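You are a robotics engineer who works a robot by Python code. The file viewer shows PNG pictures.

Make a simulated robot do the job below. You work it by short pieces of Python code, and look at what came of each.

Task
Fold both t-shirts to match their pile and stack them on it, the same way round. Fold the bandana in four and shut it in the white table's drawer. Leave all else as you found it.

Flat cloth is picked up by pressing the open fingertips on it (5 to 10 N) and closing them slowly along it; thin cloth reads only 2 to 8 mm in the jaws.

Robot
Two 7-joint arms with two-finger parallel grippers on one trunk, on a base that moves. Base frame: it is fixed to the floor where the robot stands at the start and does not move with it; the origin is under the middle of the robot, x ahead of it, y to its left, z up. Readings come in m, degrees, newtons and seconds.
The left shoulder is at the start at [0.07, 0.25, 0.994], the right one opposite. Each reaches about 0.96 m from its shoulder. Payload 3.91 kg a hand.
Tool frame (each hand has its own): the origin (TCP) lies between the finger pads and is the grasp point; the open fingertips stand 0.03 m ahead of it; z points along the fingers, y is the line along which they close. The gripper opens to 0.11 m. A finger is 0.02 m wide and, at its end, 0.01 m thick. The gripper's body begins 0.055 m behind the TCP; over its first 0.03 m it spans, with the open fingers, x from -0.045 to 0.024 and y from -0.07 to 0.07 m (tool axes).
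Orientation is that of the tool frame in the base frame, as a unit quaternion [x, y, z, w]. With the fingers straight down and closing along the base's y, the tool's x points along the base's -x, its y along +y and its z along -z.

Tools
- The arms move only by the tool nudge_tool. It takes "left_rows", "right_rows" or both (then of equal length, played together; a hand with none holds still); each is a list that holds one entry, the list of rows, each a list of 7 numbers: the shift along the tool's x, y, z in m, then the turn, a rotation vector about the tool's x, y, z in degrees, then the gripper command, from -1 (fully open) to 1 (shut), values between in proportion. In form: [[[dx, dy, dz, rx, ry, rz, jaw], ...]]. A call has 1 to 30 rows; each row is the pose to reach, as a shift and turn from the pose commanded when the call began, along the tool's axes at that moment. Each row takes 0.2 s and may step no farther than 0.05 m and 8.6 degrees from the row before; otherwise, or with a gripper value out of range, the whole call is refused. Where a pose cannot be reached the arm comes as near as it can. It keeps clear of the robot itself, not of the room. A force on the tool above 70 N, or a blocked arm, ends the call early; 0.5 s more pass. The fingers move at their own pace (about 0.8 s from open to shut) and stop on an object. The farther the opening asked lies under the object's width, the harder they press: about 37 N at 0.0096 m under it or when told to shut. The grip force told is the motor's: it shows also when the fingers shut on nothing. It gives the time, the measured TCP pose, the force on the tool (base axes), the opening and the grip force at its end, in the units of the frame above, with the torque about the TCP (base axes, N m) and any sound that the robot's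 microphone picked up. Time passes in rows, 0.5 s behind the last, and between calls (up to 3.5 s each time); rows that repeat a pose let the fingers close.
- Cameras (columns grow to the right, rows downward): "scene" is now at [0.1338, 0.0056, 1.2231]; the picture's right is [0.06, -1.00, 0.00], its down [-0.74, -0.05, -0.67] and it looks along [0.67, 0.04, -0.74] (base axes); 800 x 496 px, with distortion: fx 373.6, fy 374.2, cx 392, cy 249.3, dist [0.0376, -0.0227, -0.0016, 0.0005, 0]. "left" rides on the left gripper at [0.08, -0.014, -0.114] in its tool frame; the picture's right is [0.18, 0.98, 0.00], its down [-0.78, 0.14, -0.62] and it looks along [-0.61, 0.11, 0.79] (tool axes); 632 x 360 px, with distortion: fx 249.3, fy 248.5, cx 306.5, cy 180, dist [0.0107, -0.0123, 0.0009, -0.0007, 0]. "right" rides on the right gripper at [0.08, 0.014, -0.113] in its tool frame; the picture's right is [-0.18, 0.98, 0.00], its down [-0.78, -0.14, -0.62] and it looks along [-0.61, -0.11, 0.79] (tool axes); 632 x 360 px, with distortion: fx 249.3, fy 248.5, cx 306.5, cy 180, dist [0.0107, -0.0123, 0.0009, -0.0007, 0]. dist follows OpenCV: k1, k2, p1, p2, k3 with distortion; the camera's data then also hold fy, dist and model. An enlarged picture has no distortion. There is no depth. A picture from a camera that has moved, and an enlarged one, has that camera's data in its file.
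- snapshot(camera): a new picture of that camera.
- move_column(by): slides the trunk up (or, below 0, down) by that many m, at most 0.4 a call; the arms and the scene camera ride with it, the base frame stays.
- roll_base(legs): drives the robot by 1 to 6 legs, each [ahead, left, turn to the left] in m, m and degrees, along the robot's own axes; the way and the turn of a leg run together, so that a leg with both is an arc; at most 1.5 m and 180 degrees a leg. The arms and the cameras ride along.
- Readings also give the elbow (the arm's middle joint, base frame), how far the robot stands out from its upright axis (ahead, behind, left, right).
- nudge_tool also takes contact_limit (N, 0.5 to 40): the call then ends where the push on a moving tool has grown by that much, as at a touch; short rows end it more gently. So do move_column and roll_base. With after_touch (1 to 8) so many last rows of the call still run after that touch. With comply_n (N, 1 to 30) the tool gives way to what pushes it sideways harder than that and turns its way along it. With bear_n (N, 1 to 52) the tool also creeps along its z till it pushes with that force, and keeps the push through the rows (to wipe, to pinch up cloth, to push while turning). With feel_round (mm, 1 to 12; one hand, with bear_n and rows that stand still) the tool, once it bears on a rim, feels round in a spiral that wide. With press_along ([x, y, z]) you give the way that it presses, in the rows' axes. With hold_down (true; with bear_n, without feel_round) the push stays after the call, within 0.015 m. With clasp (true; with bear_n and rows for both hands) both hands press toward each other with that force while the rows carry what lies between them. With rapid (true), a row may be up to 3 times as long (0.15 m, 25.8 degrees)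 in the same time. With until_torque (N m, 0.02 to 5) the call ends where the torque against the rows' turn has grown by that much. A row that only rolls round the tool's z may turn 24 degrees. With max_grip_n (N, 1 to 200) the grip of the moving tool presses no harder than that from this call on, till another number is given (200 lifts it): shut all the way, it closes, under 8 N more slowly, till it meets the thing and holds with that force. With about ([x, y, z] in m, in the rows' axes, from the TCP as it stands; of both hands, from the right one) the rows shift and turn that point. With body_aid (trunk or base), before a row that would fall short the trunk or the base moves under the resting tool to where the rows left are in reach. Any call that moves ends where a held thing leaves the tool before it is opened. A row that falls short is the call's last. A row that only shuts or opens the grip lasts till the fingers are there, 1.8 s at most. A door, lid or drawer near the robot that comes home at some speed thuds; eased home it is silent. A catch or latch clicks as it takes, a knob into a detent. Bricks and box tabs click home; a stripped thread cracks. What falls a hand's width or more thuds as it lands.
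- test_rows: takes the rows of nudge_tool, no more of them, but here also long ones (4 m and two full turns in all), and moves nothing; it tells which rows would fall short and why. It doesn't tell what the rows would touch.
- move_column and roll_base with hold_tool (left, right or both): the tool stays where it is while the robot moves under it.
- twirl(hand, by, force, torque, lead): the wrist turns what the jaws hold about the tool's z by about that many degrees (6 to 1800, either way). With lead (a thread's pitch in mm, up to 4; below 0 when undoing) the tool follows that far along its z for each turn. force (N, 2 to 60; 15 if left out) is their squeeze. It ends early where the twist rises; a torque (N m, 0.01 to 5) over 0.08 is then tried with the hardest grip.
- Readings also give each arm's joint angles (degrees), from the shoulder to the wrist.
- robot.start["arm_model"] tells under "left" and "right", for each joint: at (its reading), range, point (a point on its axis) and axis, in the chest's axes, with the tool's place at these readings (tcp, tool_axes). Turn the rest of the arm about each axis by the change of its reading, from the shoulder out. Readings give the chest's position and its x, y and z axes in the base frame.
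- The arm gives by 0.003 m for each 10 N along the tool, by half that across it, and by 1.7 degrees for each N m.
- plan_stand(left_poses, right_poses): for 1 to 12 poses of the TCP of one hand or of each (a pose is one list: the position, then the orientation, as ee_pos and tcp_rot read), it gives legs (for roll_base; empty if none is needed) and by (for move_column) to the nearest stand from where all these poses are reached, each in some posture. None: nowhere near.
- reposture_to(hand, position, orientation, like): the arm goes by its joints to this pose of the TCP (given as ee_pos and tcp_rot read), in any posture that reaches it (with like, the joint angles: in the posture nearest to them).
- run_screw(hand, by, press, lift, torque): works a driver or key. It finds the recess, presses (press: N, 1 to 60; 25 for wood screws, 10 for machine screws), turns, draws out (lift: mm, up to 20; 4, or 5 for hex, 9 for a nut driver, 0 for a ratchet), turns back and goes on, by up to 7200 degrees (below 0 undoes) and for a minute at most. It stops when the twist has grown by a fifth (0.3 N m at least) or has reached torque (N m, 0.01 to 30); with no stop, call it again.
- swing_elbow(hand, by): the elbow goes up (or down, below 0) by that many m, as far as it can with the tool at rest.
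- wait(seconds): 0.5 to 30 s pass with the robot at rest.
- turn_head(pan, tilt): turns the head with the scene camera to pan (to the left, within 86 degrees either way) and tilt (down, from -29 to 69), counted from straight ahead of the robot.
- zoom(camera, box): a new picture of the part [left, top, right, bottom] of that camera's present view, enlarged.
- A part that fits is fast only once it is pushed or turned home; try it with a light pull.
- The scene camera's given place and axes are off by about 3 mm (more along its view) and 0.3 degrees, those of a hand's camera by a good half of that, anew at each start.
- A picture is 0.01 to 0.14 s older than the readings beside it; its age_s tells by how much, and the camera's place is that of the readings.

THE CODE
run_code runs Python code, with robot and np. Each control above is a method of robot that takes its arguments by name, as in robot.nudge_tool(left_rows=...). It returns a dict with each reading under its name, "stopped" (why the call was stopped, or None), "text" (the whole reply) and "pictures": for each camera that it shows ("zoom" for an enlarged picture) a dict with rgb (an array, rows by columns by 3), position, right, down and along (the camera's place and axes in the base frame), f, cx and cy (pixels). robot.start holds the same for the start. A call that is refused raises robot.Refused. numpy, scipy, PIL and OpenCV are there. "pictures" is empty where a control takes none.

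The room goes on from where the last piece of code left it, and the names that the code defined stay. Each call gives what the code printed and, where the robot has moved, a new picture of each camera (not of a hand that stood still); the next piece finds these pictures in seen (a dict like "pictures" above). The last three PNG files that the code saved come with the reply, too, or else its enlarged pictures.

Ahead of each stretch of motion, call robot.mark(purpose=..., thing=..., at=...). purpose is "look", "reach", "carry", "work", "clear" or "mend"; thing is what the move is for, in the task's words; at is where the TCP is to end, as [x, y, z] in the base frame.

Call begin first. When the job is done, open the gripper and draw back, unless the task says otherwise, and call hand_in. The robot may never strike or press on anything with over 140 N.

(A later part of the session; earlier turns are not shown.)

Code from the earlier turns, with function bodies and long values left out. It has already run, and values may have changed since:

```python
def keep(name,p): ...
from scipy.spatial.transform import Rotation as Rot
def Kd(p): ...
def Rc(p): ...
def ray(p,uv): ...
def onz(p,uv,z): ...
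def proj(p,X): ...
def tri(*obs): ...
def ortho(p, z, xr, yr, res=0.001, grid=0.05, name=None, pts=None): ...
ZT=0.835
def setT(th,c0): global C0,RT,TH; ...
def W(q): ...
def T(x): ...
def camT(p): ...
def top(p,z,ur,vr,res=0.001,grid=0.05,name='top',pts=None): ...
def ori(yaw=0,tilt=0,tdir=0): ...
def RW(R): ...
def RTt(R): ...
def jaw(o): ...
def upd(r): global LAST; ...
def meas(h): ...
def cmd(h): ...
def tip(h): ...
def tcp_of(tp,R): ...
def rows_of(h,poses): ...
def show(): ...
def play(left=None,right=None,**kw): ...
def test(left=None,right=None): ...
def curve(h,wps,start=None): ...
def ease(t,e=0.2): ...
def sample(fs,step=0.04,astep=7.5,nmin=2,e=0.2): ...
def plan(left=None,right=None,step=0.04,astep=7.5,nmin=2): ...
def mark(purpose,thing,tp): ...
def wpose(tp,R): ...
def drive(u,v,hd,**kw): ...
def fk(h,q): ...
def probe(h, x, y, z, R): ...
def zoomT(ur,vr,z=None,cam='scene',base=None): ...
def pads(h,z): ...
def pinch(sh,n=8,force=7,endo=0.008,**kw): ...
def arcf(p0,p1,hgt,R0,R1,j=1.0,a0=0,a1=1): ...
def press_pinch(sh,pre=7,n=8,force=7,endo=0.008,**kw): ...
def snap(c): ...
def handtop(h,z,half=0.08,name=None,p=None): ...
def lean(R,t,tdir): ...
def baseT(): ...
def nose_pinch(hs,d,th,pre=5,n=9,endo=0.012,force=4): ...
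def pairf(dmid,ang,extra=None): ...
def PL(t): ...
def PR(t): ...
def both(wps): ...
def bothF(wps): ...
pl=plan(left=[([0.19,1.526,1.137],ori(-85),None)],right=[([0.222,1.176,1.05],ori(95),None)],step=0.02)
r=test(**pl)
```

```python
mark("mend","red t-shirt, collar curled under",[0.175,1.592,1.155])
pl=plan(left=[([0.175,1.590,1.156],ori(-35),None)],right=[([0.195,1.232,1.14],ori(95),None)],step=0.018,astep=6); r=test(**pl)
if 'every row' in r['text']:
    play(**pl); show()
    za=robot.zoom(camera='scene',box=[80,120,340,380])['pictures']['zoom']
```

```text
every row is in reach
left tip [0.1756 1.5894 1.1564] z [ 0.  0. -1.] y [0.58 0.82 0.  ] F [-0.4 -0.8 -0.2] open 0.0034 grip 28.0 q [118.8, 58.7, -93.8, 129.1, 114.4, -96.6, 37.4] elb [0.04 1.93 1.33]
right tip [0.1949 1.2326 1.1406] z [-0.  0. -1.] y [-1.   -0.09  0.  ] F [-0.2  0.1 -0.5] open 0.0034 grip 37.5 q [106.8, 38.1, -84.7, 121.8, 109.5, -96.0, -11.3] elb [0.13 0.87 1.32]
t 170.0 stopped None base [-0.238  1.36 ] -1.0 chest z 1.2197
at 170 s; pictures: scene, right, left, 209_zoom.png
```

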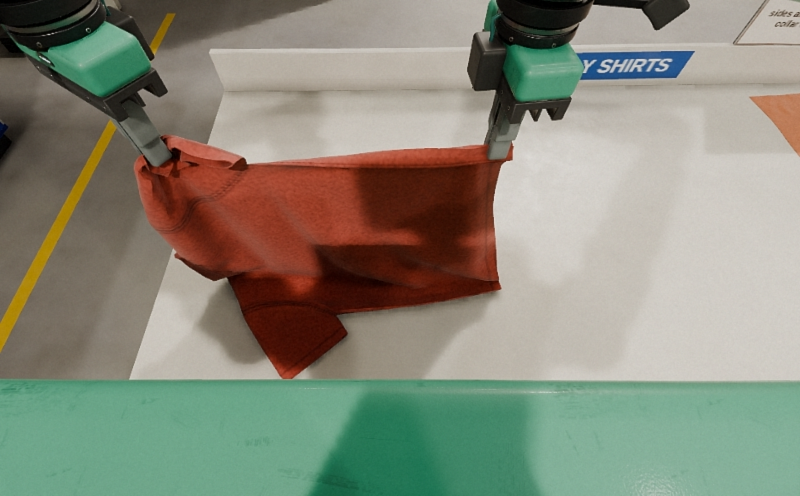

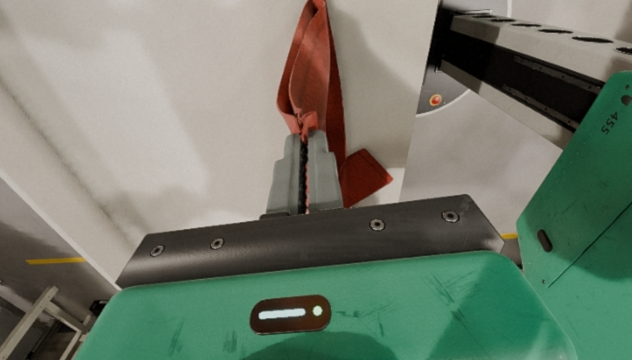

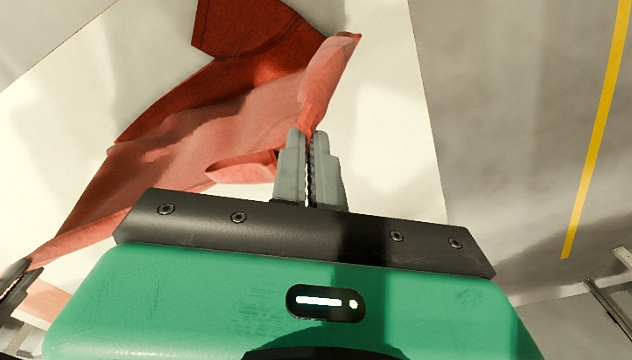

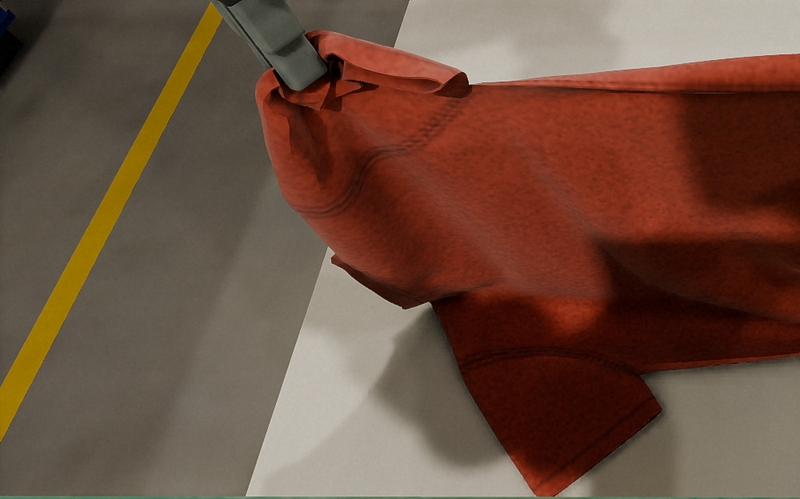

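```python
zb=robot.zoom(camera='left',box=[250,0,400,140])['pictures']['zoom']
X,e=tri((za,(331,257)),(seen['left'],(361,36))); print(T(X).round(3),e)
print(onz(camT(za),(404,308),ZT+0.02), onz(camT(za),(433,300),ZT+0.008))
```

```text
[0.17  1.661 0.975] [0.0002, 0.0002]
[0.18881978 1.65872111 0.855     ] [0.20281677 1.64005155 0.843     ]
at 170 s; pictures: 211_zoom.png
```

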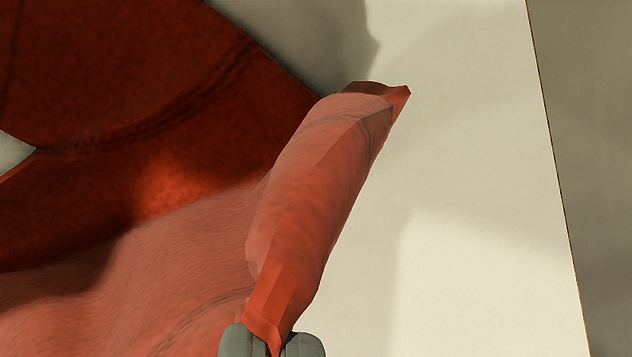

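```python
mark("work","red t-shirt, lay face down",[0.30,1.54,1.03])
pl=plan(left=[([0.195,1.545,1.126],ori(-38),None),([0.265,1.540,1.058],ori(-48),None),([0.30,1.541,1.025],ori(-55),None)],
        right=[([0.245,1.188,1.047],ori(95),None),([0.318,1.186,0.974],ori(95),None),([0.352,1.187,0.941],ori(95),None)],step=0.02); r=test(**pl)
print([round(float(np.linalg.norm((a[0]+a[1].apply([0,0,.03]))-(b[0]+b[1].apply([0,0,.03])))),3) for a,b in zip(pl['left'],pl['right'])])
```

```text
every row is in reach
[0.357, 0.356, 0.353, 0.351, 0.351, 0.354, 0.359, 0.361, 0.361, 0.362, 0.362, 0.363, 0.364, 0.365, 0.366, 0.367, 0.367, 0.368]
at 170 s; pictures: scene
```

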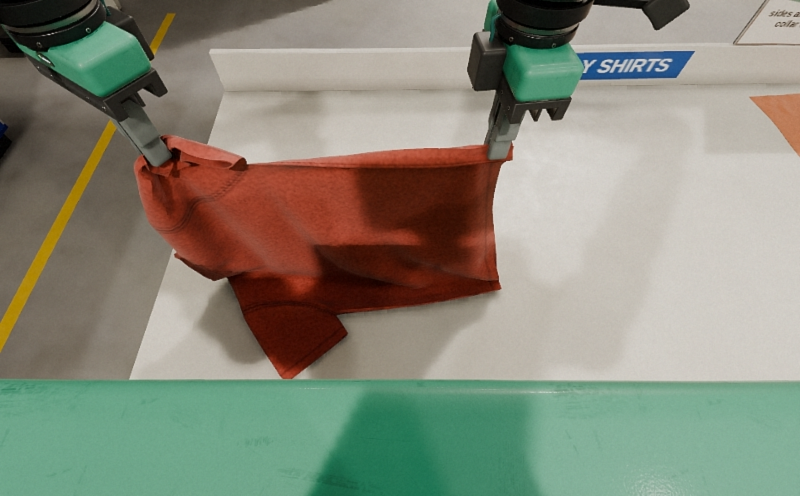

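```python
pl=plan(left=[([0.195,1.545,1.126],ori(-38),None),([0.265,1.537,1.058],ori(-48),None),([0.30,1.536,1.025],ori(-55),None)],
        right=[([0.245,1.188,1.047],ori(95),None),([0.315,1.187,0.974],ori(95),None),([0.349,1.188,0.941],ori(95),None)],step=0.02)
play(**pl); show()
za=robot.zoom(camera='scene',box=[150,100,400,380])['pictures']['zoom']
```

```text
left tip [0.3004 1.5369 1.0251] z [ 0.  0. -1.] y [0.82 0.58 0.  ] F [ 0.1 -0.5 -0.2] open 0.0034 grip 27.3 q [102.1, 45.1, -101.0, 112.3, 96.7, -84.6, 12.7] elb [0.14 1.87 1.28]
right tip [0.3491 1.1873 0.9408] z [ 0. -0. -1.] y [-1.   -0.09 -0.  ] F [-0.3 -0.  -0.1] open 0.0034 grip 37.3 q [89.0, 37.1, -97.2, 100.0, 87.5, -82.3, -33.0] elb [0.15 0.87 1.21]
t 174.2 stopped None base [-0.238  1.36 ] -1.0 chest z 1.221
at 174 s; pictures: scene, right, left, 215_zoom.png
```

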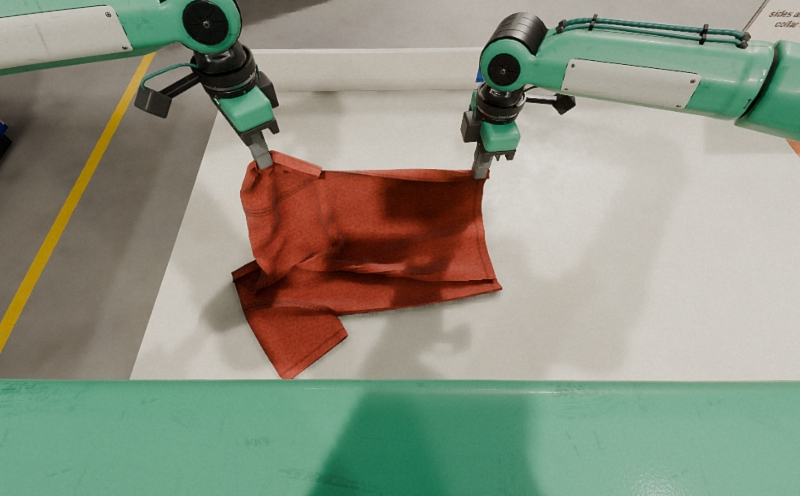

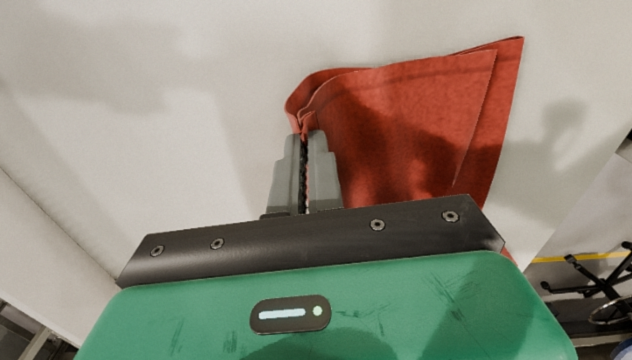

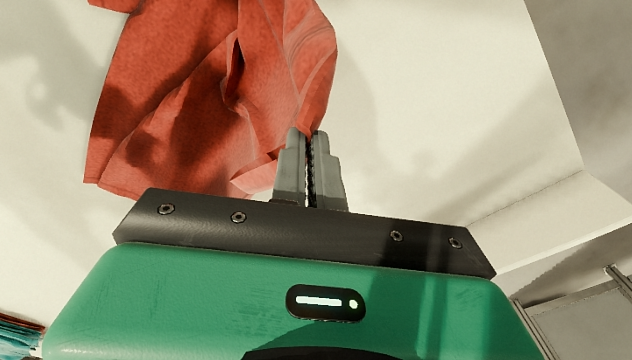

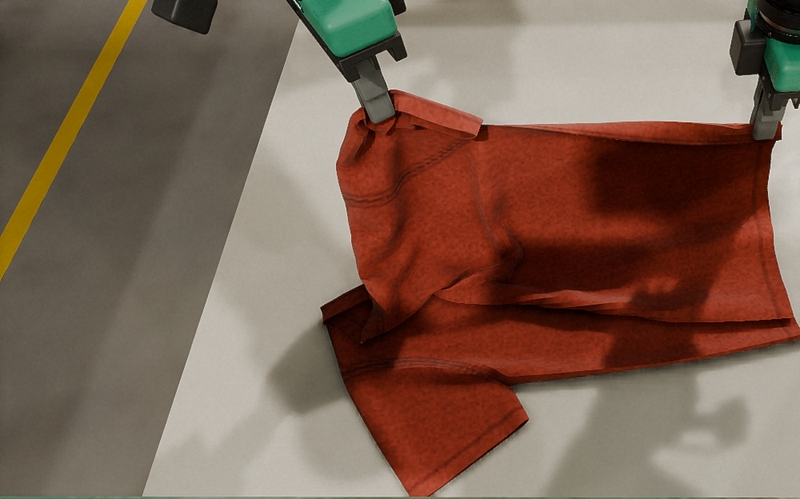

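```python
mark("mend","red t-shirt, pull the pleat out",[0.41,1.538,1.02])
pl=plan(left=[([0.36,1.537,1.04],ori(-58),None),([0.41,1.538,1.02],ori(-62),None)],
        right=[([0.39,1.188,0.955],ori(94),None),([0.43,1.189,0.935],ori(93),None)],step=0.02)
play(**pl); show()
za=robot.zoom(camera='scene',box=[170,90,530,380])['pictures']['zoom']
```

```text
left tip [0.4096 1.5368 1.0202] z [ 0.01 -0.   -1.  ] y [0.89 0.47 0.  ] F [-0.2 -0.6 -0.3] open 0.0034 grip 27.7 q [99.3, 37.1, -100.2, 90.9, 97.1, -84.9, -8.2] elb [0.17 1.82 1.27]
right tip [0.4295 1.1887 0.9352] z [-0.  0. -1.] y [-1.   -0.05  0.  ] F [-0.1  0.1  0. ] open 0.0034 grip 37.2 q [88.2, 29.9, -96.5, 82.1, 89.5, -82.5, -41.9] elb [0.18 0.92 1.21]
t 176.8 stopped None base [-0.238  1.36 ] -1.0 chest z 1.22
at 177 s; pictures: scene, right, left, 218_zoom.png
```

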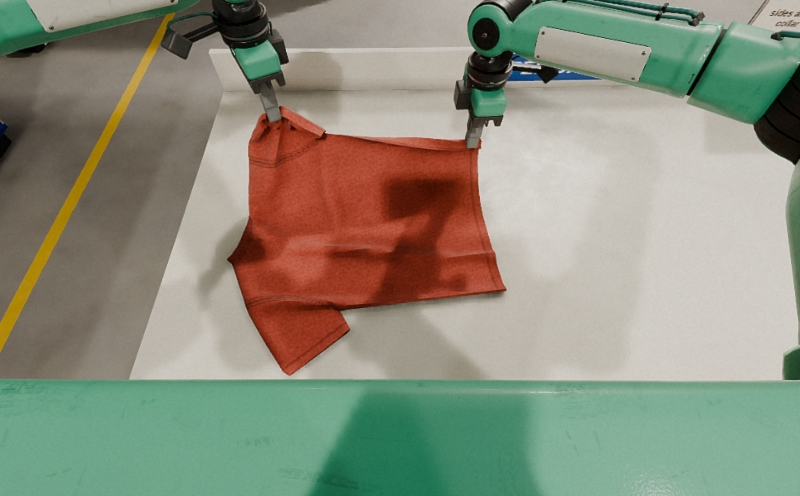

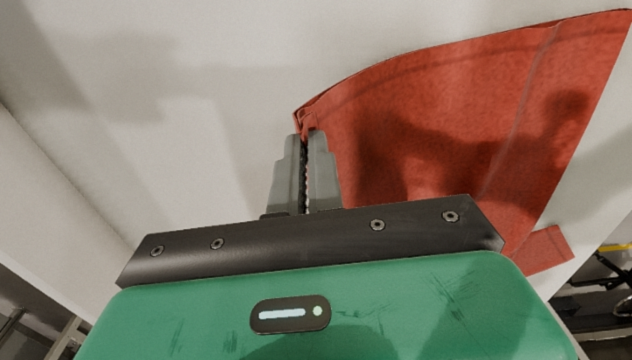

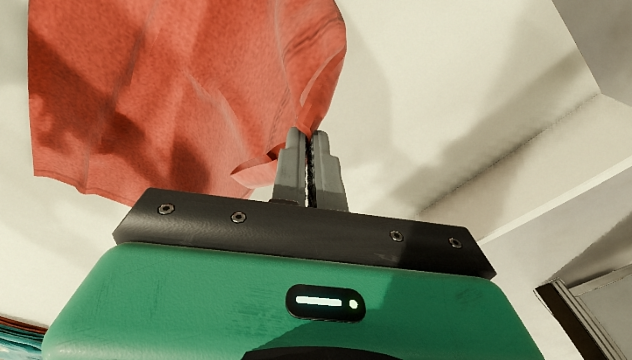

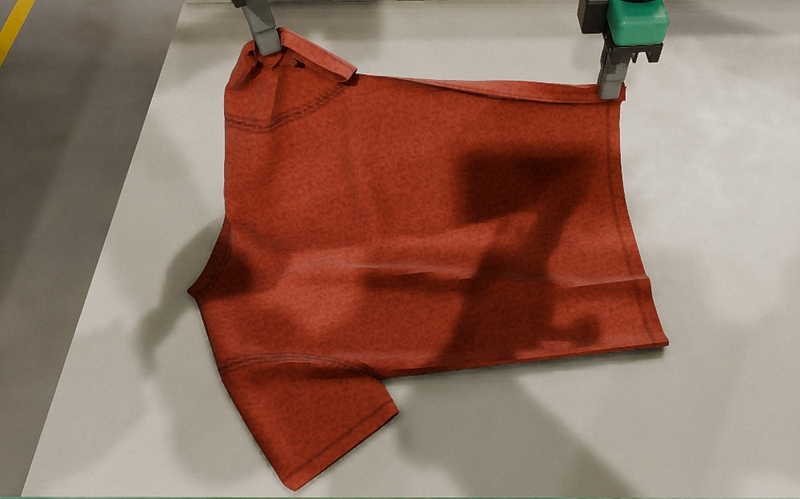

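```python
Lp=tip('left')
for yw,t in((-50,40),(-50,30),(-60,45)):
    pl=plan(left=[(Lp,ori(yw,t,100),None)],astep=6); r=test(**pl)
```

```text
every row is in reach
every row is in reach
every row is in reach
at 178 s; pictures: scene
```

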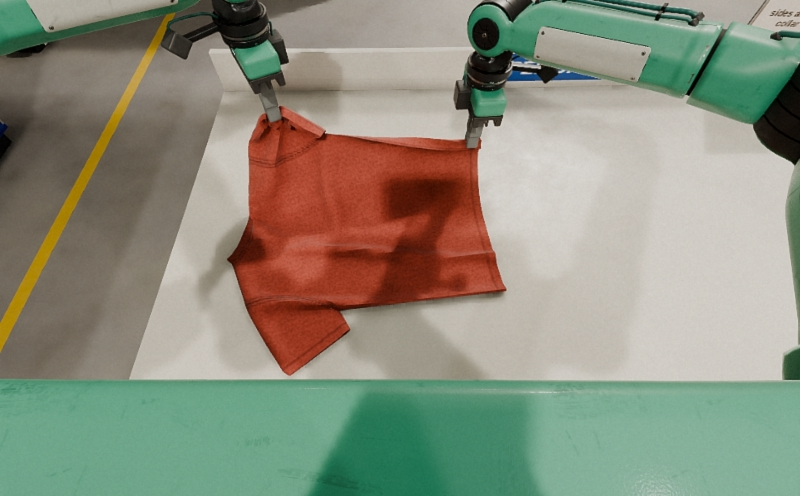

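```python
k=np.array([0.643,-0.415,0.643]); RL=Rot.from_rotvec(k*np.radians(62))*ori(-85)
pl=plan(left=[(Lp,RL,None)],astep=6); r=test(**pl)
if 'every row' in r['text']:
    mark("mend","red t-shirt, collar curled under",Lp)
    play(**pl); show()
    za=robot.zoom(camera='scene',box=[170,90,400,300])['pictures']['zoom']
```

```text
every row is in reach
left tip [0.4099 1.538  1.0198] z [ 0.14  0.71 -0.69] y [0.63 0.47 0.62] F [-0.2 -1.  -0.6] open 0.0031 grip 27.8 q [107.0, 14.6, -121.3, 87.9, 83.4, -104.0, 25.6] elb [0.22 1.68 1.32]
right tip [0.4297 1.1885 0.935 ] z [-0. -0. -1.] y [-1.   -0.05  0.  ] F [-0.4  0.4  0. ] open 0.0034 grip 37.1 q [88.2, 29.9, -96.5, 82.1, 89.5, -82.5, -41.8] elb [0.18 0.92 1.21]
t 181.1 stopped None base [-0.238  1.36 ] -1.0 chest z 1.2202
at 181 s; pictures: scene, left, 226_zoom.png
```

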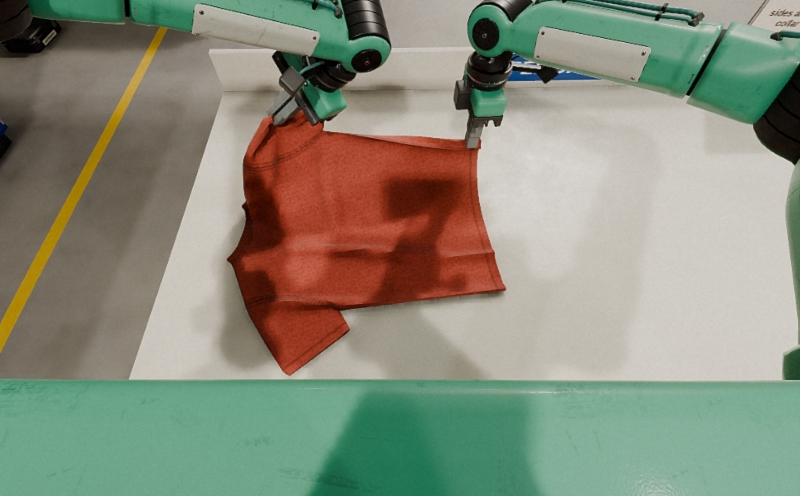

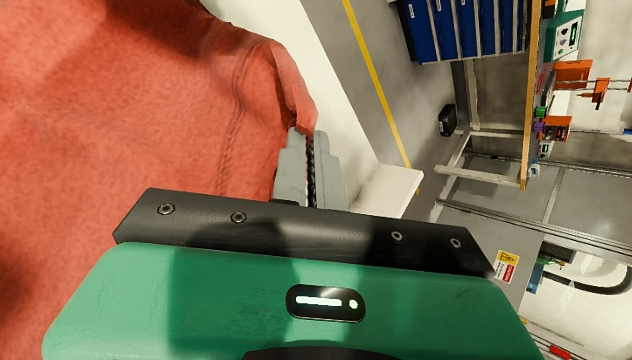

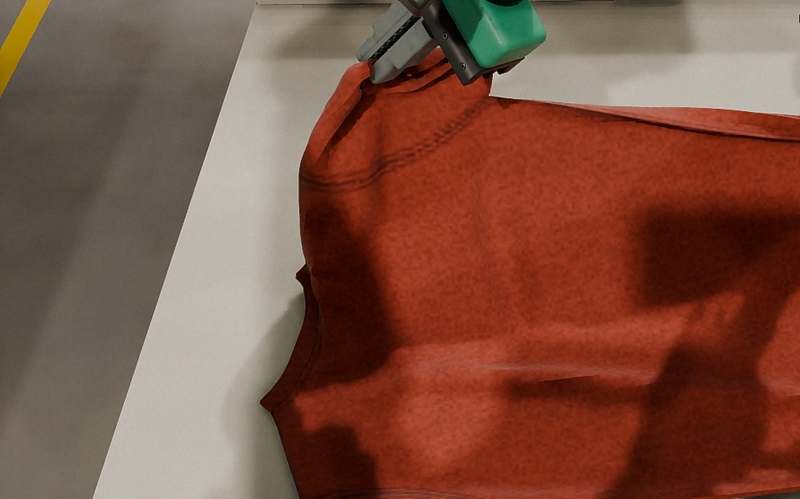

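```python
s=seen['scene']
print(onz(camT(s),(506,290),ZT+0.006),onz(camT(s),(341,310),ZT+0.006),onz(camT(s),(227,260),ZT+0.006))
mark("work","red t-shirt, lay face down",[0.51,1.54,0.92])
RL2=lean(Rot.from_rotvec(np.array([0.85,-0.35,0.4])*np.radians(45))*ori(-88),8,0)
pl=plan(left=[([0.465,1.54,0.965],Rot.from_rotvec(np.array([0.75,-0.41,0.52])*np.radians(58))*ori(-86),None),([0.515,1.541,0.915],RL2,None)],
        right=[([0.455,1.189,0.90],ori(92,3,0),None),([0.474,1.189,0.873],ori(91,6,0),None)],step=0.018,astep=5); r=test(**pl)
print([round(float(np.linalg.norm((a[0]+a[1].apply([0,0,.03]))-(b[0]+b[1].apply([0,0,.03])))),3) for a,b in zip(pl['left'],pl['right'])])
if 'every row' in r['text']:
    play(**pl); show()
    z=zoomT((0.03,0.62),(1.1,1.72)); top(z,ZT+0.006,(0.03,0.62),(1.1,1.72),0.0008,name='t5');
```

```text
[0.16792048 1.1497825  0.841     ] [0.13652423 1.43666042 0.841     ] [0.23912719 1.64979585 0.841     ]
every row is in reach
[0.36, 0.359, 0.358, 0.358, 0.357, 0.357, 0.356, 0.356, 0.357, 0.357, 0.357]
left tip [0.5149 1.5405 0.9155] z [ 0.26  0.64 -0.72] y [0.84 0.22 0.49] F [-0.5 -0.8 -0.2] open 0.0031 grip 27.1 q [95.7, 9.3, -125.2, 67.0, 73.7, -87.7, -3.8] elb [0.24 1.65 1.25]
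right tip [0.474  1.1894 0.8724] z [ 0.11  0.   -0.99] y [-0.99 -0.02 -0.11] F [-0.2  0.  -0.2] open 0.0034 grip 36.9 q [83.0, 26.7, -97.5, 74.8, 81.8, -73.8, -42.5] elb [0.19 0.94 1.17]
t 184.3 stopped None base [-0.238  1.36 ] -1.0 chest z 1.2196
at 185 s; pictures: scene, right, left, t5.png
```

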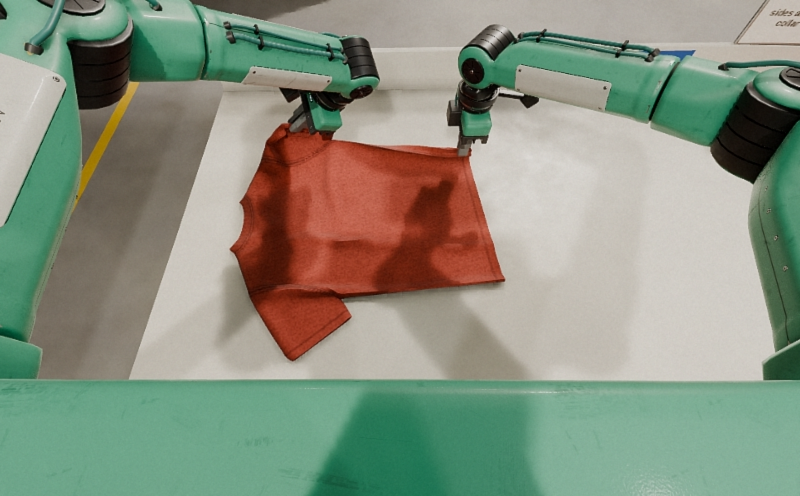

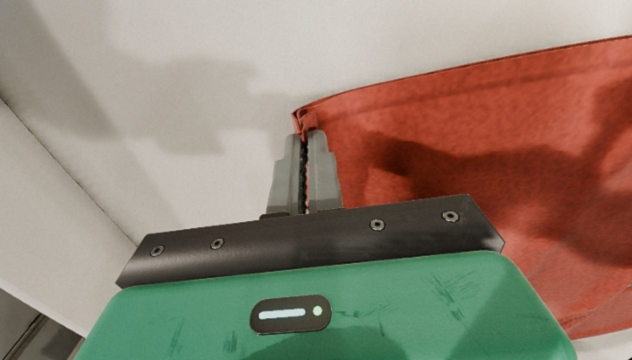

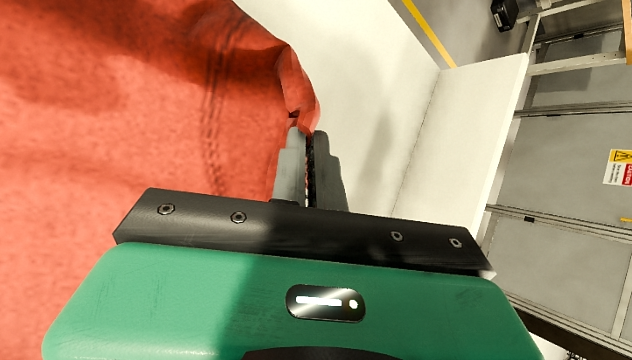

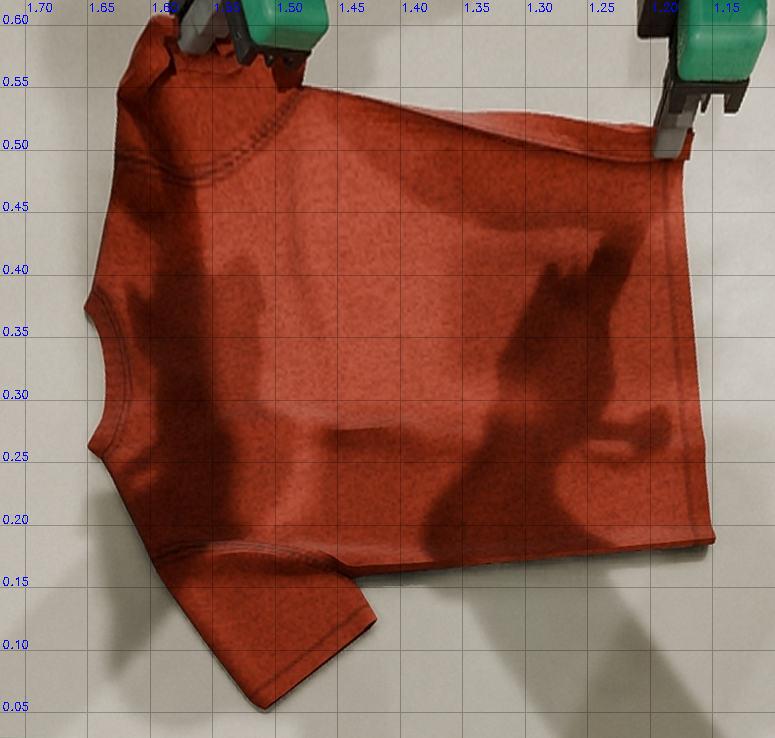

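```python
SO=np.array([0.365,1.165]); SA=np.array([0.9955,0.095]); SL=np.array([-0.095,0.9955]); SY=5.4
def S(a,l,z): return np.r_[SO+a*SA+l*SL,z]
def Sinv(p): d=np.array(p[:2])-SO; return round(float(d@SA),4),round(float(d@SL),4)
print(Sinv(tip('left')),Sinv(tip('right')))
zl0,zr0=0.841,0.839
mark("work","red t-shirt, fold far side",S(-0.008,0.376,0.868))
pl=plan(left=[(S(0.13,0.366,zl0+0.112),Rot.from_rotvec(np.array([0.85,-0.2,0.45])*np.radians(28))*ori(-90+SY),None),(S(0.06,0.370,zl0+0.108),ori(-90+SY+6,8,130),None),(S(0.008,0.372,zl0+0.062),ori(-90+SY,12,180),None),(S(-0.008,0.372,zl0+0.027),ori(-90+SY,14,180),None)],
        right=[(S(0.10,0.016,zr0+0.040),ori(90+SY),None),(S(0.083,0.017,zr0+0.040),ori(90+SY,5,180),None),(S(0.068,0.018,zr0+0.030),ori(90+SY,11,180),None),(S(0.063,0.018,zr0+0.019),ori(90+SY,14,180),None)],step=0.02,astep=5); r=test(**pl)
print([round(float(np.linalg.norm((a[0]+a[1].apply([0,0,.03]))-(b[0]+b[1].apply([0,0,.03])))),3) for a,b in zip(pl['left'],pl['right'])])
if 'every row' in r['text']:
    play(**pl); show()
    z=zoomT((0.03,0.62),(1.1,1.72)); top(z,ZT+0.012,(0.03,0.62),(1.1,1.72),0.0008,name='t5',pts=[S(a,l,0) for a in(-0.095,0.095) for l in(0,0.12,0.25,0.37,0.48)]);
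```

```text
(0.1849, 0.3596) (0.1109, 0.0139)
every row is in reach
[0.356, 0.356, 0.357, 0.358, 0.358, 0.359, 0.359, 0.359, 0.359, 0.36, 0.361, 0.361, 0.361, 0.361, 0.361, 0.361, 0.361, 0.361, 0.361]
left tip [0.3223 1.5345 0.868 ] z [-0.25 -0.01 -0.97] y [ 0.96  0.1  -0.25] F [-0.2 -0.4  0.2] open 0.0031 grip 26.4 q [90.5, 36.5, -111.0, 94.1, 101.4, -76.6, -29.1] elb [0.18 1.82 1.22]
right tip [0.4258 1.1892 0.8583] z [-0.24  0.   -0.97] y [-0.97 -0.09  0.24] F [ 0.  -0.3  0.1] open 0.0034 grip 37.0 q [81.0, 23.1, -96.7, 66.0, 95.7, -87.4, -53.8] elb [0.19 0.96 1.16]
t 189.2 stopped None base [-0.238  1.36 ] -1.0 chest z 1.2195
at 189 s; pictures: scene, right, left, t5.png
```

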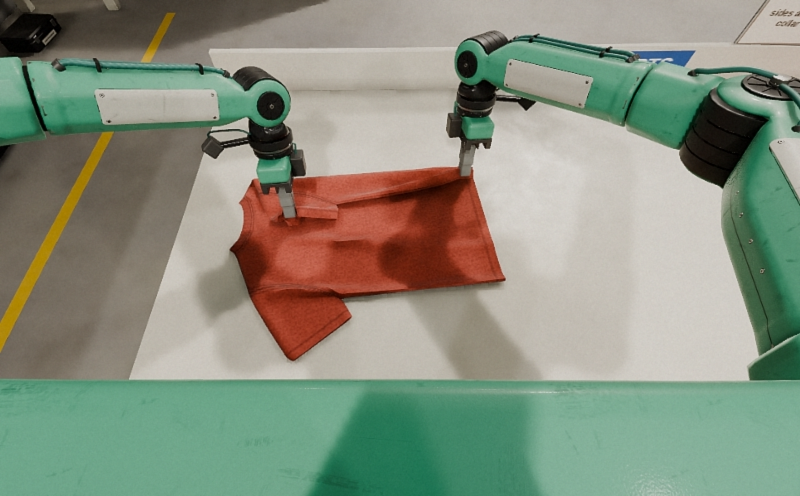

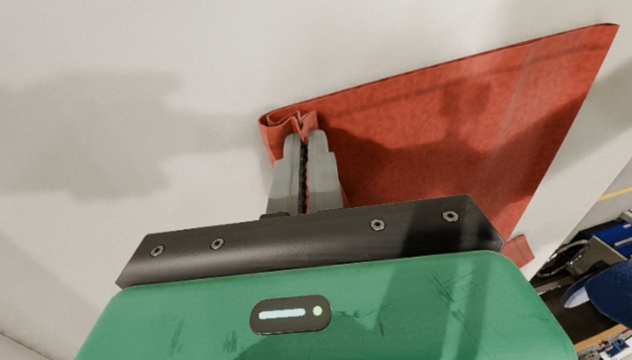

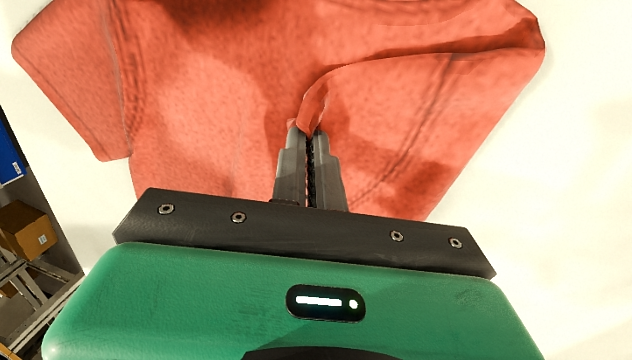

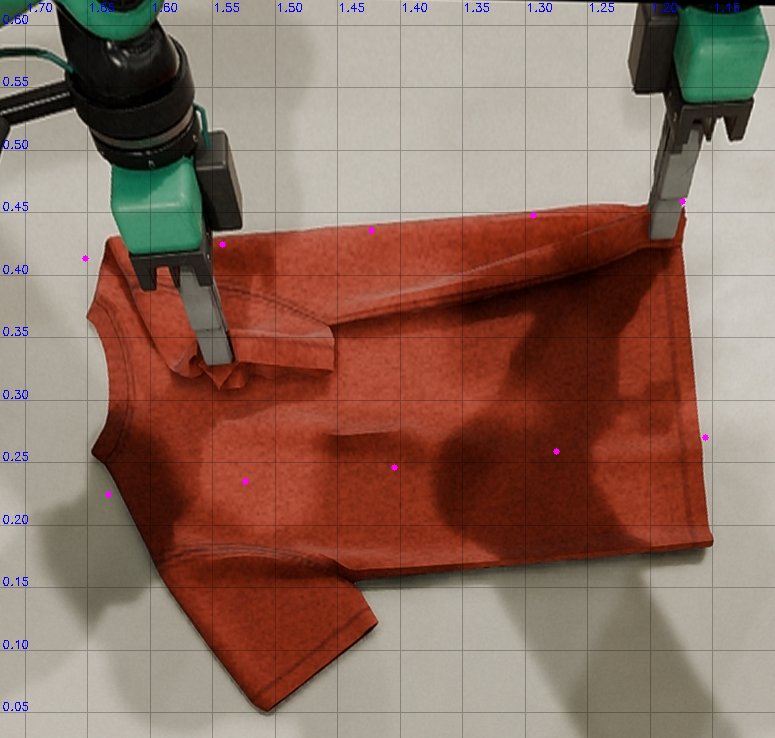

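```python
mark("work","red t-shirt, spread the folded side",S(-0.045,0.37,0.85))
pl=plan(left=[(S(-0.018,0.370,zl0+0.022),ori(-90+SY,6,180),None),(S(-0.024,0.369,zl0+0.012),ori(-90+SY),None)],
        right=[(S(0.061,0.018,zr0+0.016),ori(90+SY,6,180),None),(S(0.060,0.018,zr0+0.011),ori(90+SY),None)],step=0.008,astep=4)
play(**pl)
def unpinch(sh,o1,pre=4,n=8,force=2):
    pl={}
    for h,d in sh.items():
        p,R=cmd(h); d=np.array([d[0],d[1],0.]); L=[(p,R,1.0)]*pre; o=0.008
        for i in range(1,n+1):
            oi=o+(o1[h]-o)*i/n; L.append((p+d*(oi-o)/2,R,jaw(oi)))
        pl[h]=L
    return play(**pl,bear_n=force)
unpinch({'left':-SA,'right':-SA},{'left':0.058,'right':0.052}); show()
for h in('left','right'): robot.zoom(camera=h,box=[180,40,440,210])
```

```text
left tip [0.2802 1.5283 0.8479] z [ 0.  0. -1.] y [1.   0.09 0.  ] F [-0.3 -0.5  0. ] open 0.0585 grip 0.5 q [90.5, 41.0, -114.4, 111.2, 80.7, -67.5, -11.4] elb [0.16 1.85 1.22]
right tip [0.4011 1.1875 0.8456] z [ 0.  0. -1.] y [-0.99 -0.1  -0.  ] F [-0.3 -0.1  0.3] open 0.0517 grip 0.2 q [81.0, 31.1, -99.2, 85.0, 83.2, -75.5, -41.7] elb [0.17 0.91 1.16]
t 193.6 stopped None base [-0.238  1.36 ] -1.0 chest z 1.2201
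at 194 s; pictures: scene, right, left, 240_zoom.png, 241_zoom.png
```

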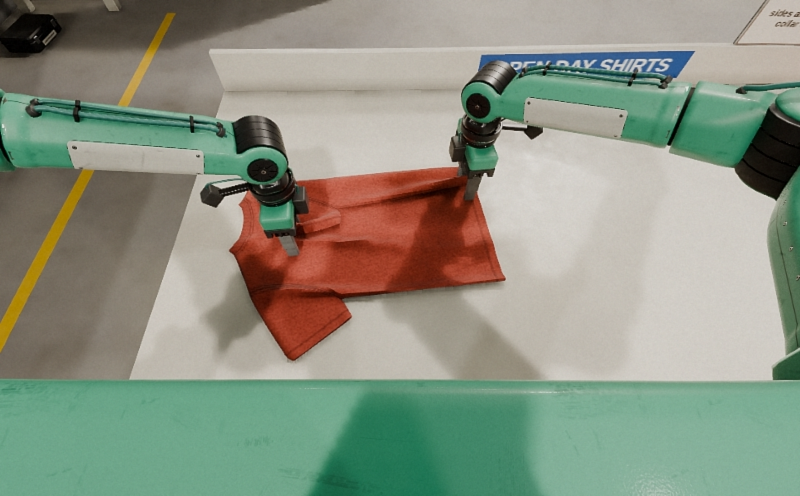

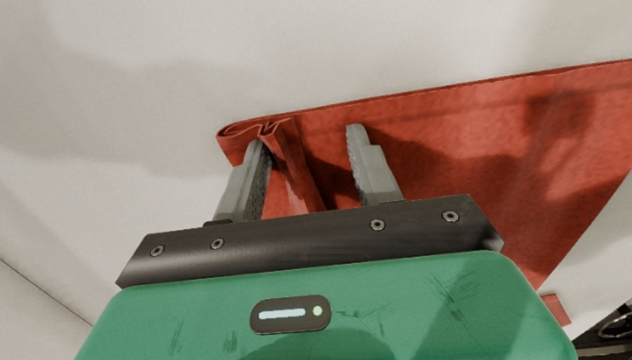

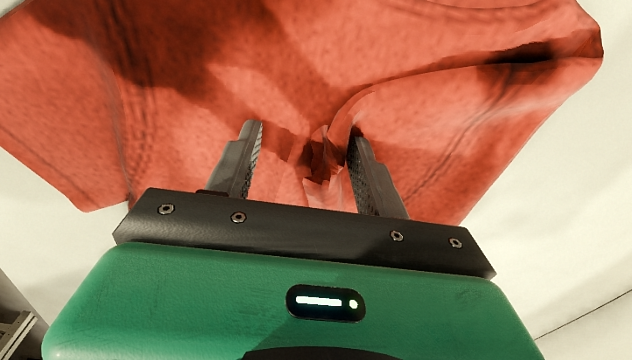

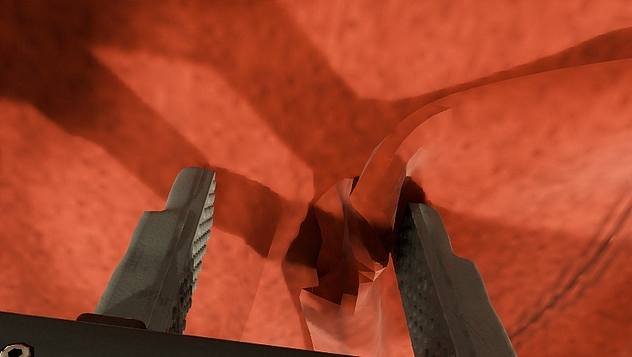

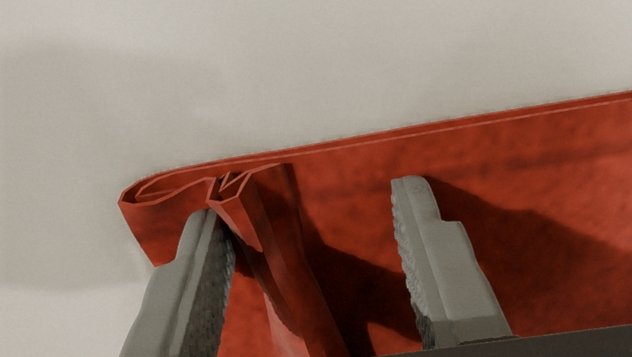

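```python
print(Sinv(tip('left')),Sinv(tip('right')))
mark("work","red t-shirt, smooth the folded side",S(-0.2,0.36,0.9))
pl=plan(left=[(S(-0.06,0.366,0.8535),ori(-90+SY,5,180),None),(S(-0.115,0.364,0.8535),ori(-90+SY,8,180),None),(S(-0.17,0.364,0.905),ori(-90+SY),jaw(0.05))],
        right=[(S(0.03,0.02,0.8505),ori(90+SY,5,180),None),(S(-0.02,0.02,0.850),ori(90+SY,8,180),None),(S(-0.085,0.018,0.90),ori(90+SY),jaw(0.046))],step=0.015,astep=4)
r=test(**pl); play(**pl); show()
z=zoomT((0.03,0.62),(1.1,1.72)); top(z,ZT+0.012,(0.03,0.62),(1.1,1.72),0.0008,name='t5',pts=[S(a,l,0) for a in(-0.095,0.095) for l in(0,0.12,0.25,0.37,0.48)])
top(snap('left'),ZT+0.010,(0.02,0.5),(1.35,1.7),0.0007,name='hl',grid=0.02)
top(snap('right'),ZT+0.008,(0.12,0.5),(1.1,1.4),0.0006,name='hr',grid=0.02);
```

```text
(-0.0499, 0.3697) (0.0381, 0.0189)
every row is in reach
left tip [0.161  1.5106 0.9044] z [-0. -0. -1.] y [ 1.    0.09 -0.  ] F [-0.3 -0.4 -0.2] open 0.0513 grip 0.1 q [95.4, 43.9, -113.8, 132.9, 78.7, -72.7, 6.7] elb [0.14 1.86 1.24]
right tip [0.2786 1.1739 0.9001] z [-0. -0. -1.] y [-1.   -0.09  0.  ] F [-0.3 -0.3 -0.2] open 0.0456 grip 0.1 q [84.7, 42.9, -98.6, 112.2, 81.6, -80.4, -26.1] elb [0.13 0.84 1.19]
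t 196.9 stopped None base [-0.238  1.36 ] -1.0 chest z 1.2187
at 197 s; pictures: scene, right, left, t5.png, hl.png, hr.png
```

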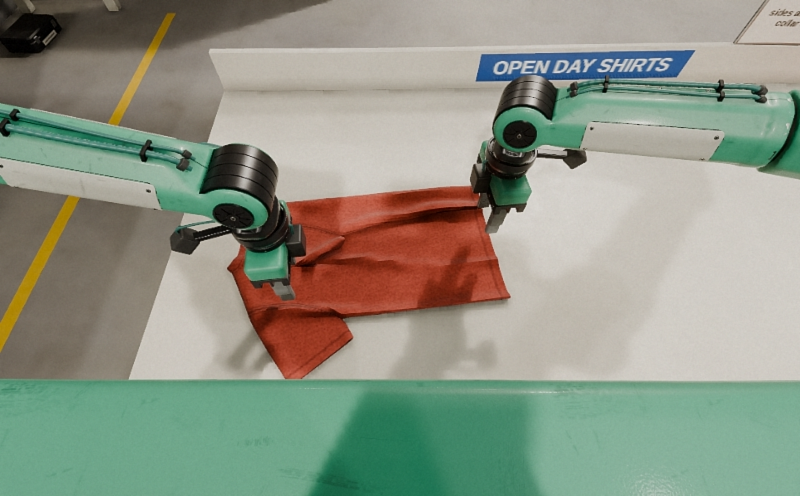

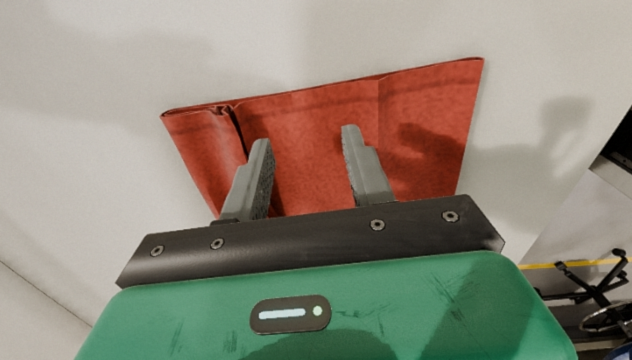

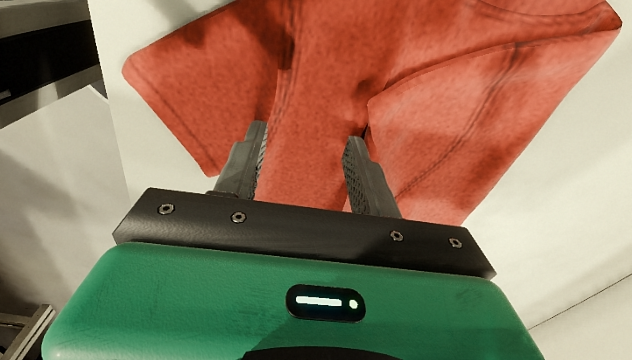

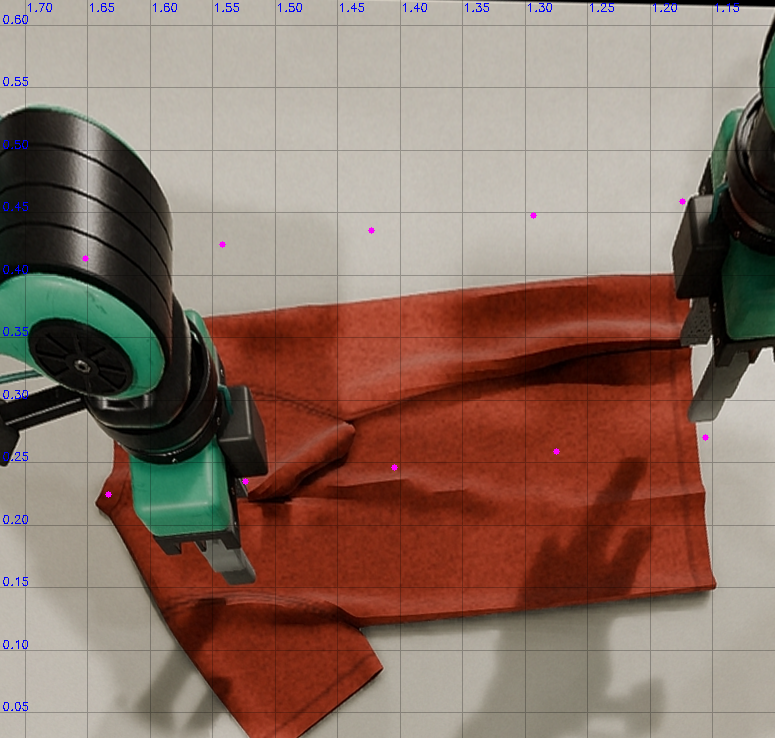

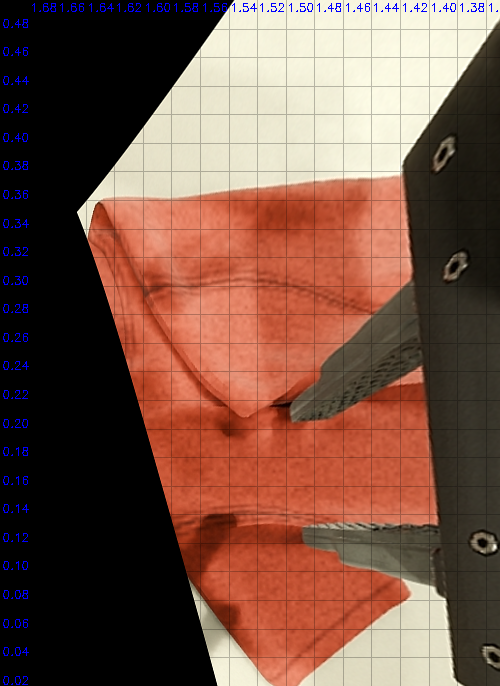

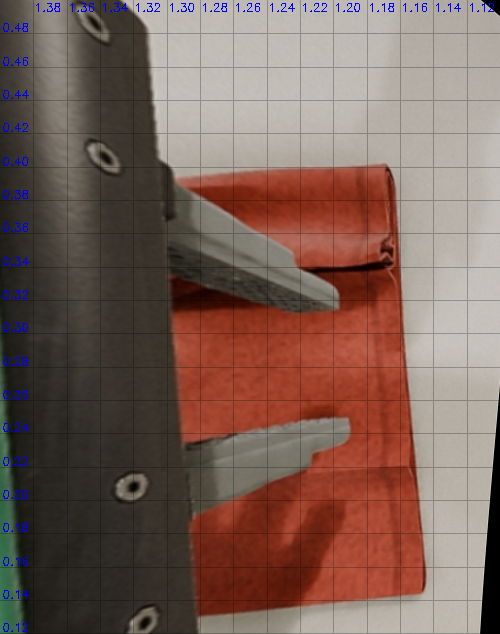

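```python
SO=np.array([0.308,1.162]); SA=np.array([0.996,0.089]); SL=np.array([-0.089,0.996]); SY=5.1
gl=S(-0.218,0.358,ZT+0.03); gr=S(-0.137,0.017,ZT+0.03)
mark("reach","red t-shirt, near sleeve and hem corner",gl)
pl=plan(left=[(gl+[0.02,0,0.02],ori(-90+SY),jaw(0.05)),(gl,None,None)],right=[(gr+[0.02,0,0.02],ori(90+SY),jaw(0.04)),(gr,None,None)],step=0.025)
r=test(**pl)
if 'every row' in r['text']:
    play(**pl); show()
    z=zoomT((0.03,0.62),(1.1,1.72)); top(z,ZT+0.012,(0.03,0.5),(1.1,1.72),0.0008,name='t5',pts=[S(a,l,0) for a in(-0.0925,0.0925) for l in(0,0.12,0.25,0.37,0.48)])
    handtop('left',ZT+0.008);handtop('right',ZT+0.008)
```

```text
every row is in reach
left tip [0.0595 1.4988 0.8652] z [-0. -0. -1.] y [ 1.    0.09 -0.  ] F [ 0.  -0.3 -0.3] open 0.0513 grip 0.1 q [86.9, 39.1, -118.6, 144.1, 63.0, -74.6, 26.1] elb [0.16 1.84 1.19]
right tip [0.17   1.1672 0.8647] z [ 0.    0.01 -1.  ] y [-1.   -0.09 -0.  ] F [-0.3 -0.1  0.3] open 0.0394 grip 0.0 q [79.8, 48.9, -102.8, 128.9, 71.4, -78.2, -13.8] elb [0.09 0.81 1.17]
t 198.9 stopped None base [-0.238  1.36 ] -1.0 chest z 1.2189
at 199 s; pictures: scene, right, left, t5.png, hleft.png, hright.png
```

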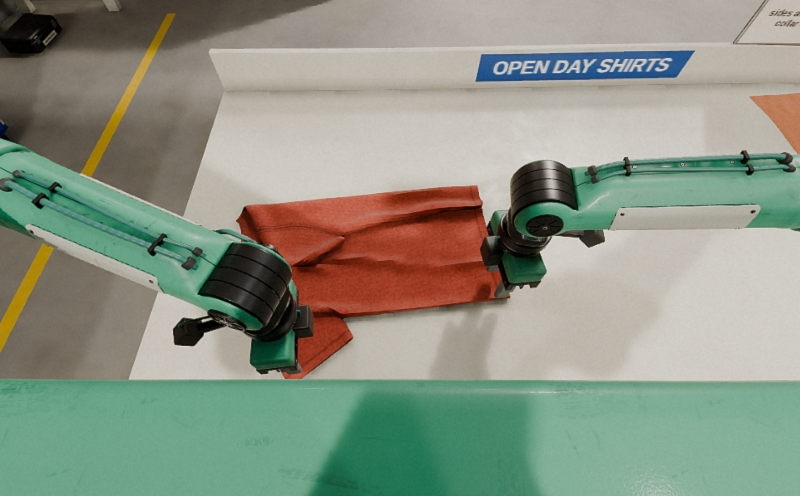

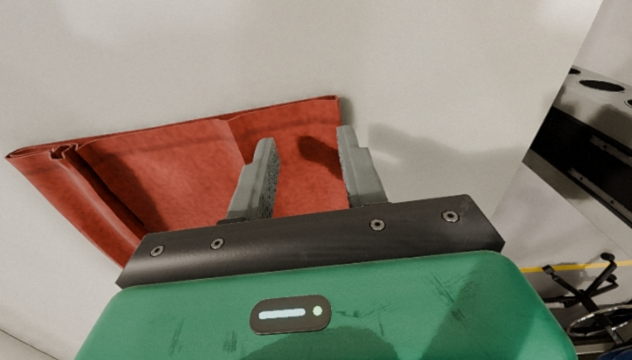

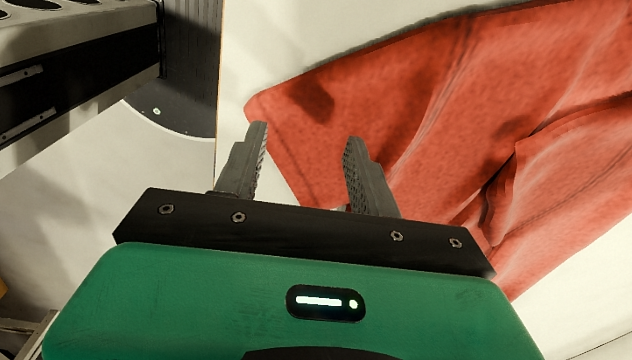

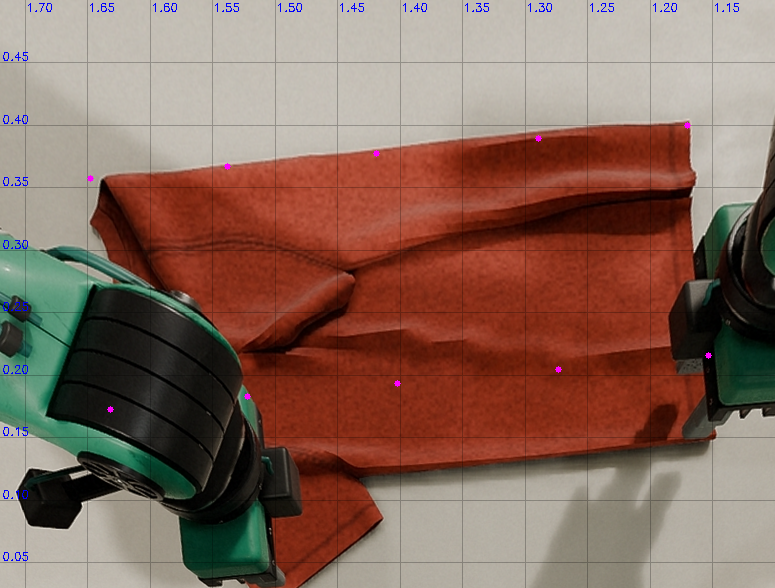

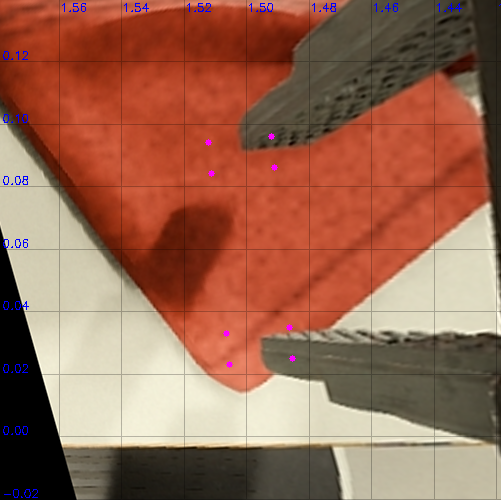

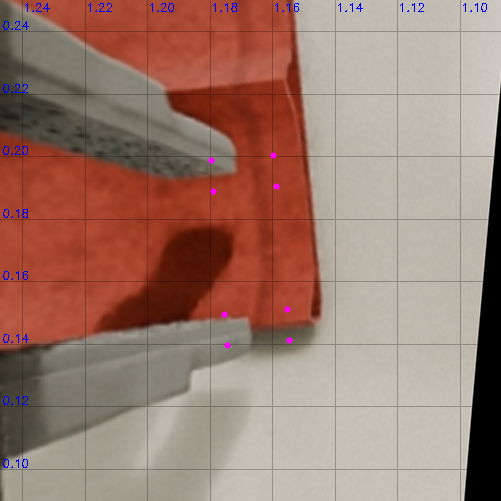

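```python
gl=np.array([0.058,1.498,ZT+0.016]); gr=np.array([0.171,1.165,ZT+0.013])
play(**plan(left=[(gl,ori(-90+SY),None)],right=[(gr,ori(90+SY),None)],nmin=2))
press_pinch({'left':0.9*SA,'right':0.9*SA}); show()
print(Sinv(tip('left')),Sinv(tip('right')))
for h in('left','right'): robot.zoom(camera=h,box=[200,70,420,210])
```

```text
left tip [0.076  1.5002 0.843 ] z [ 0.  0. -1.] y [1.   0.08 0.  ] F [-1.6 -0.7  7. ] open 0.0034 grip 27.9 q [85.2, 39.3, -119.9, 140.1, 61.2, -72.7, 22.3] elb [0.16 1.84 1.18]
right tip [0.1851 1.1662 0.842 ] z [ 0. -0. -1.] y [-1.   -0.09 -0.  ] F [-0.5  0.1  7. ] open 0.0034 grip 36.8 q [78.5, 47.4, -104.4, 124.8, 69.8, -76.3, -15.6] elb [0.1  0.82 1.16]
t 204.1 stopped None base [-0.238  1.36 ] -1.0 chest z 1.2201
(-0.201, 0.3575) (-0.1221, 0.0151)
at 204 s; pictures: scene, right, left, 259_zoom.png, 260_zoom.png
```

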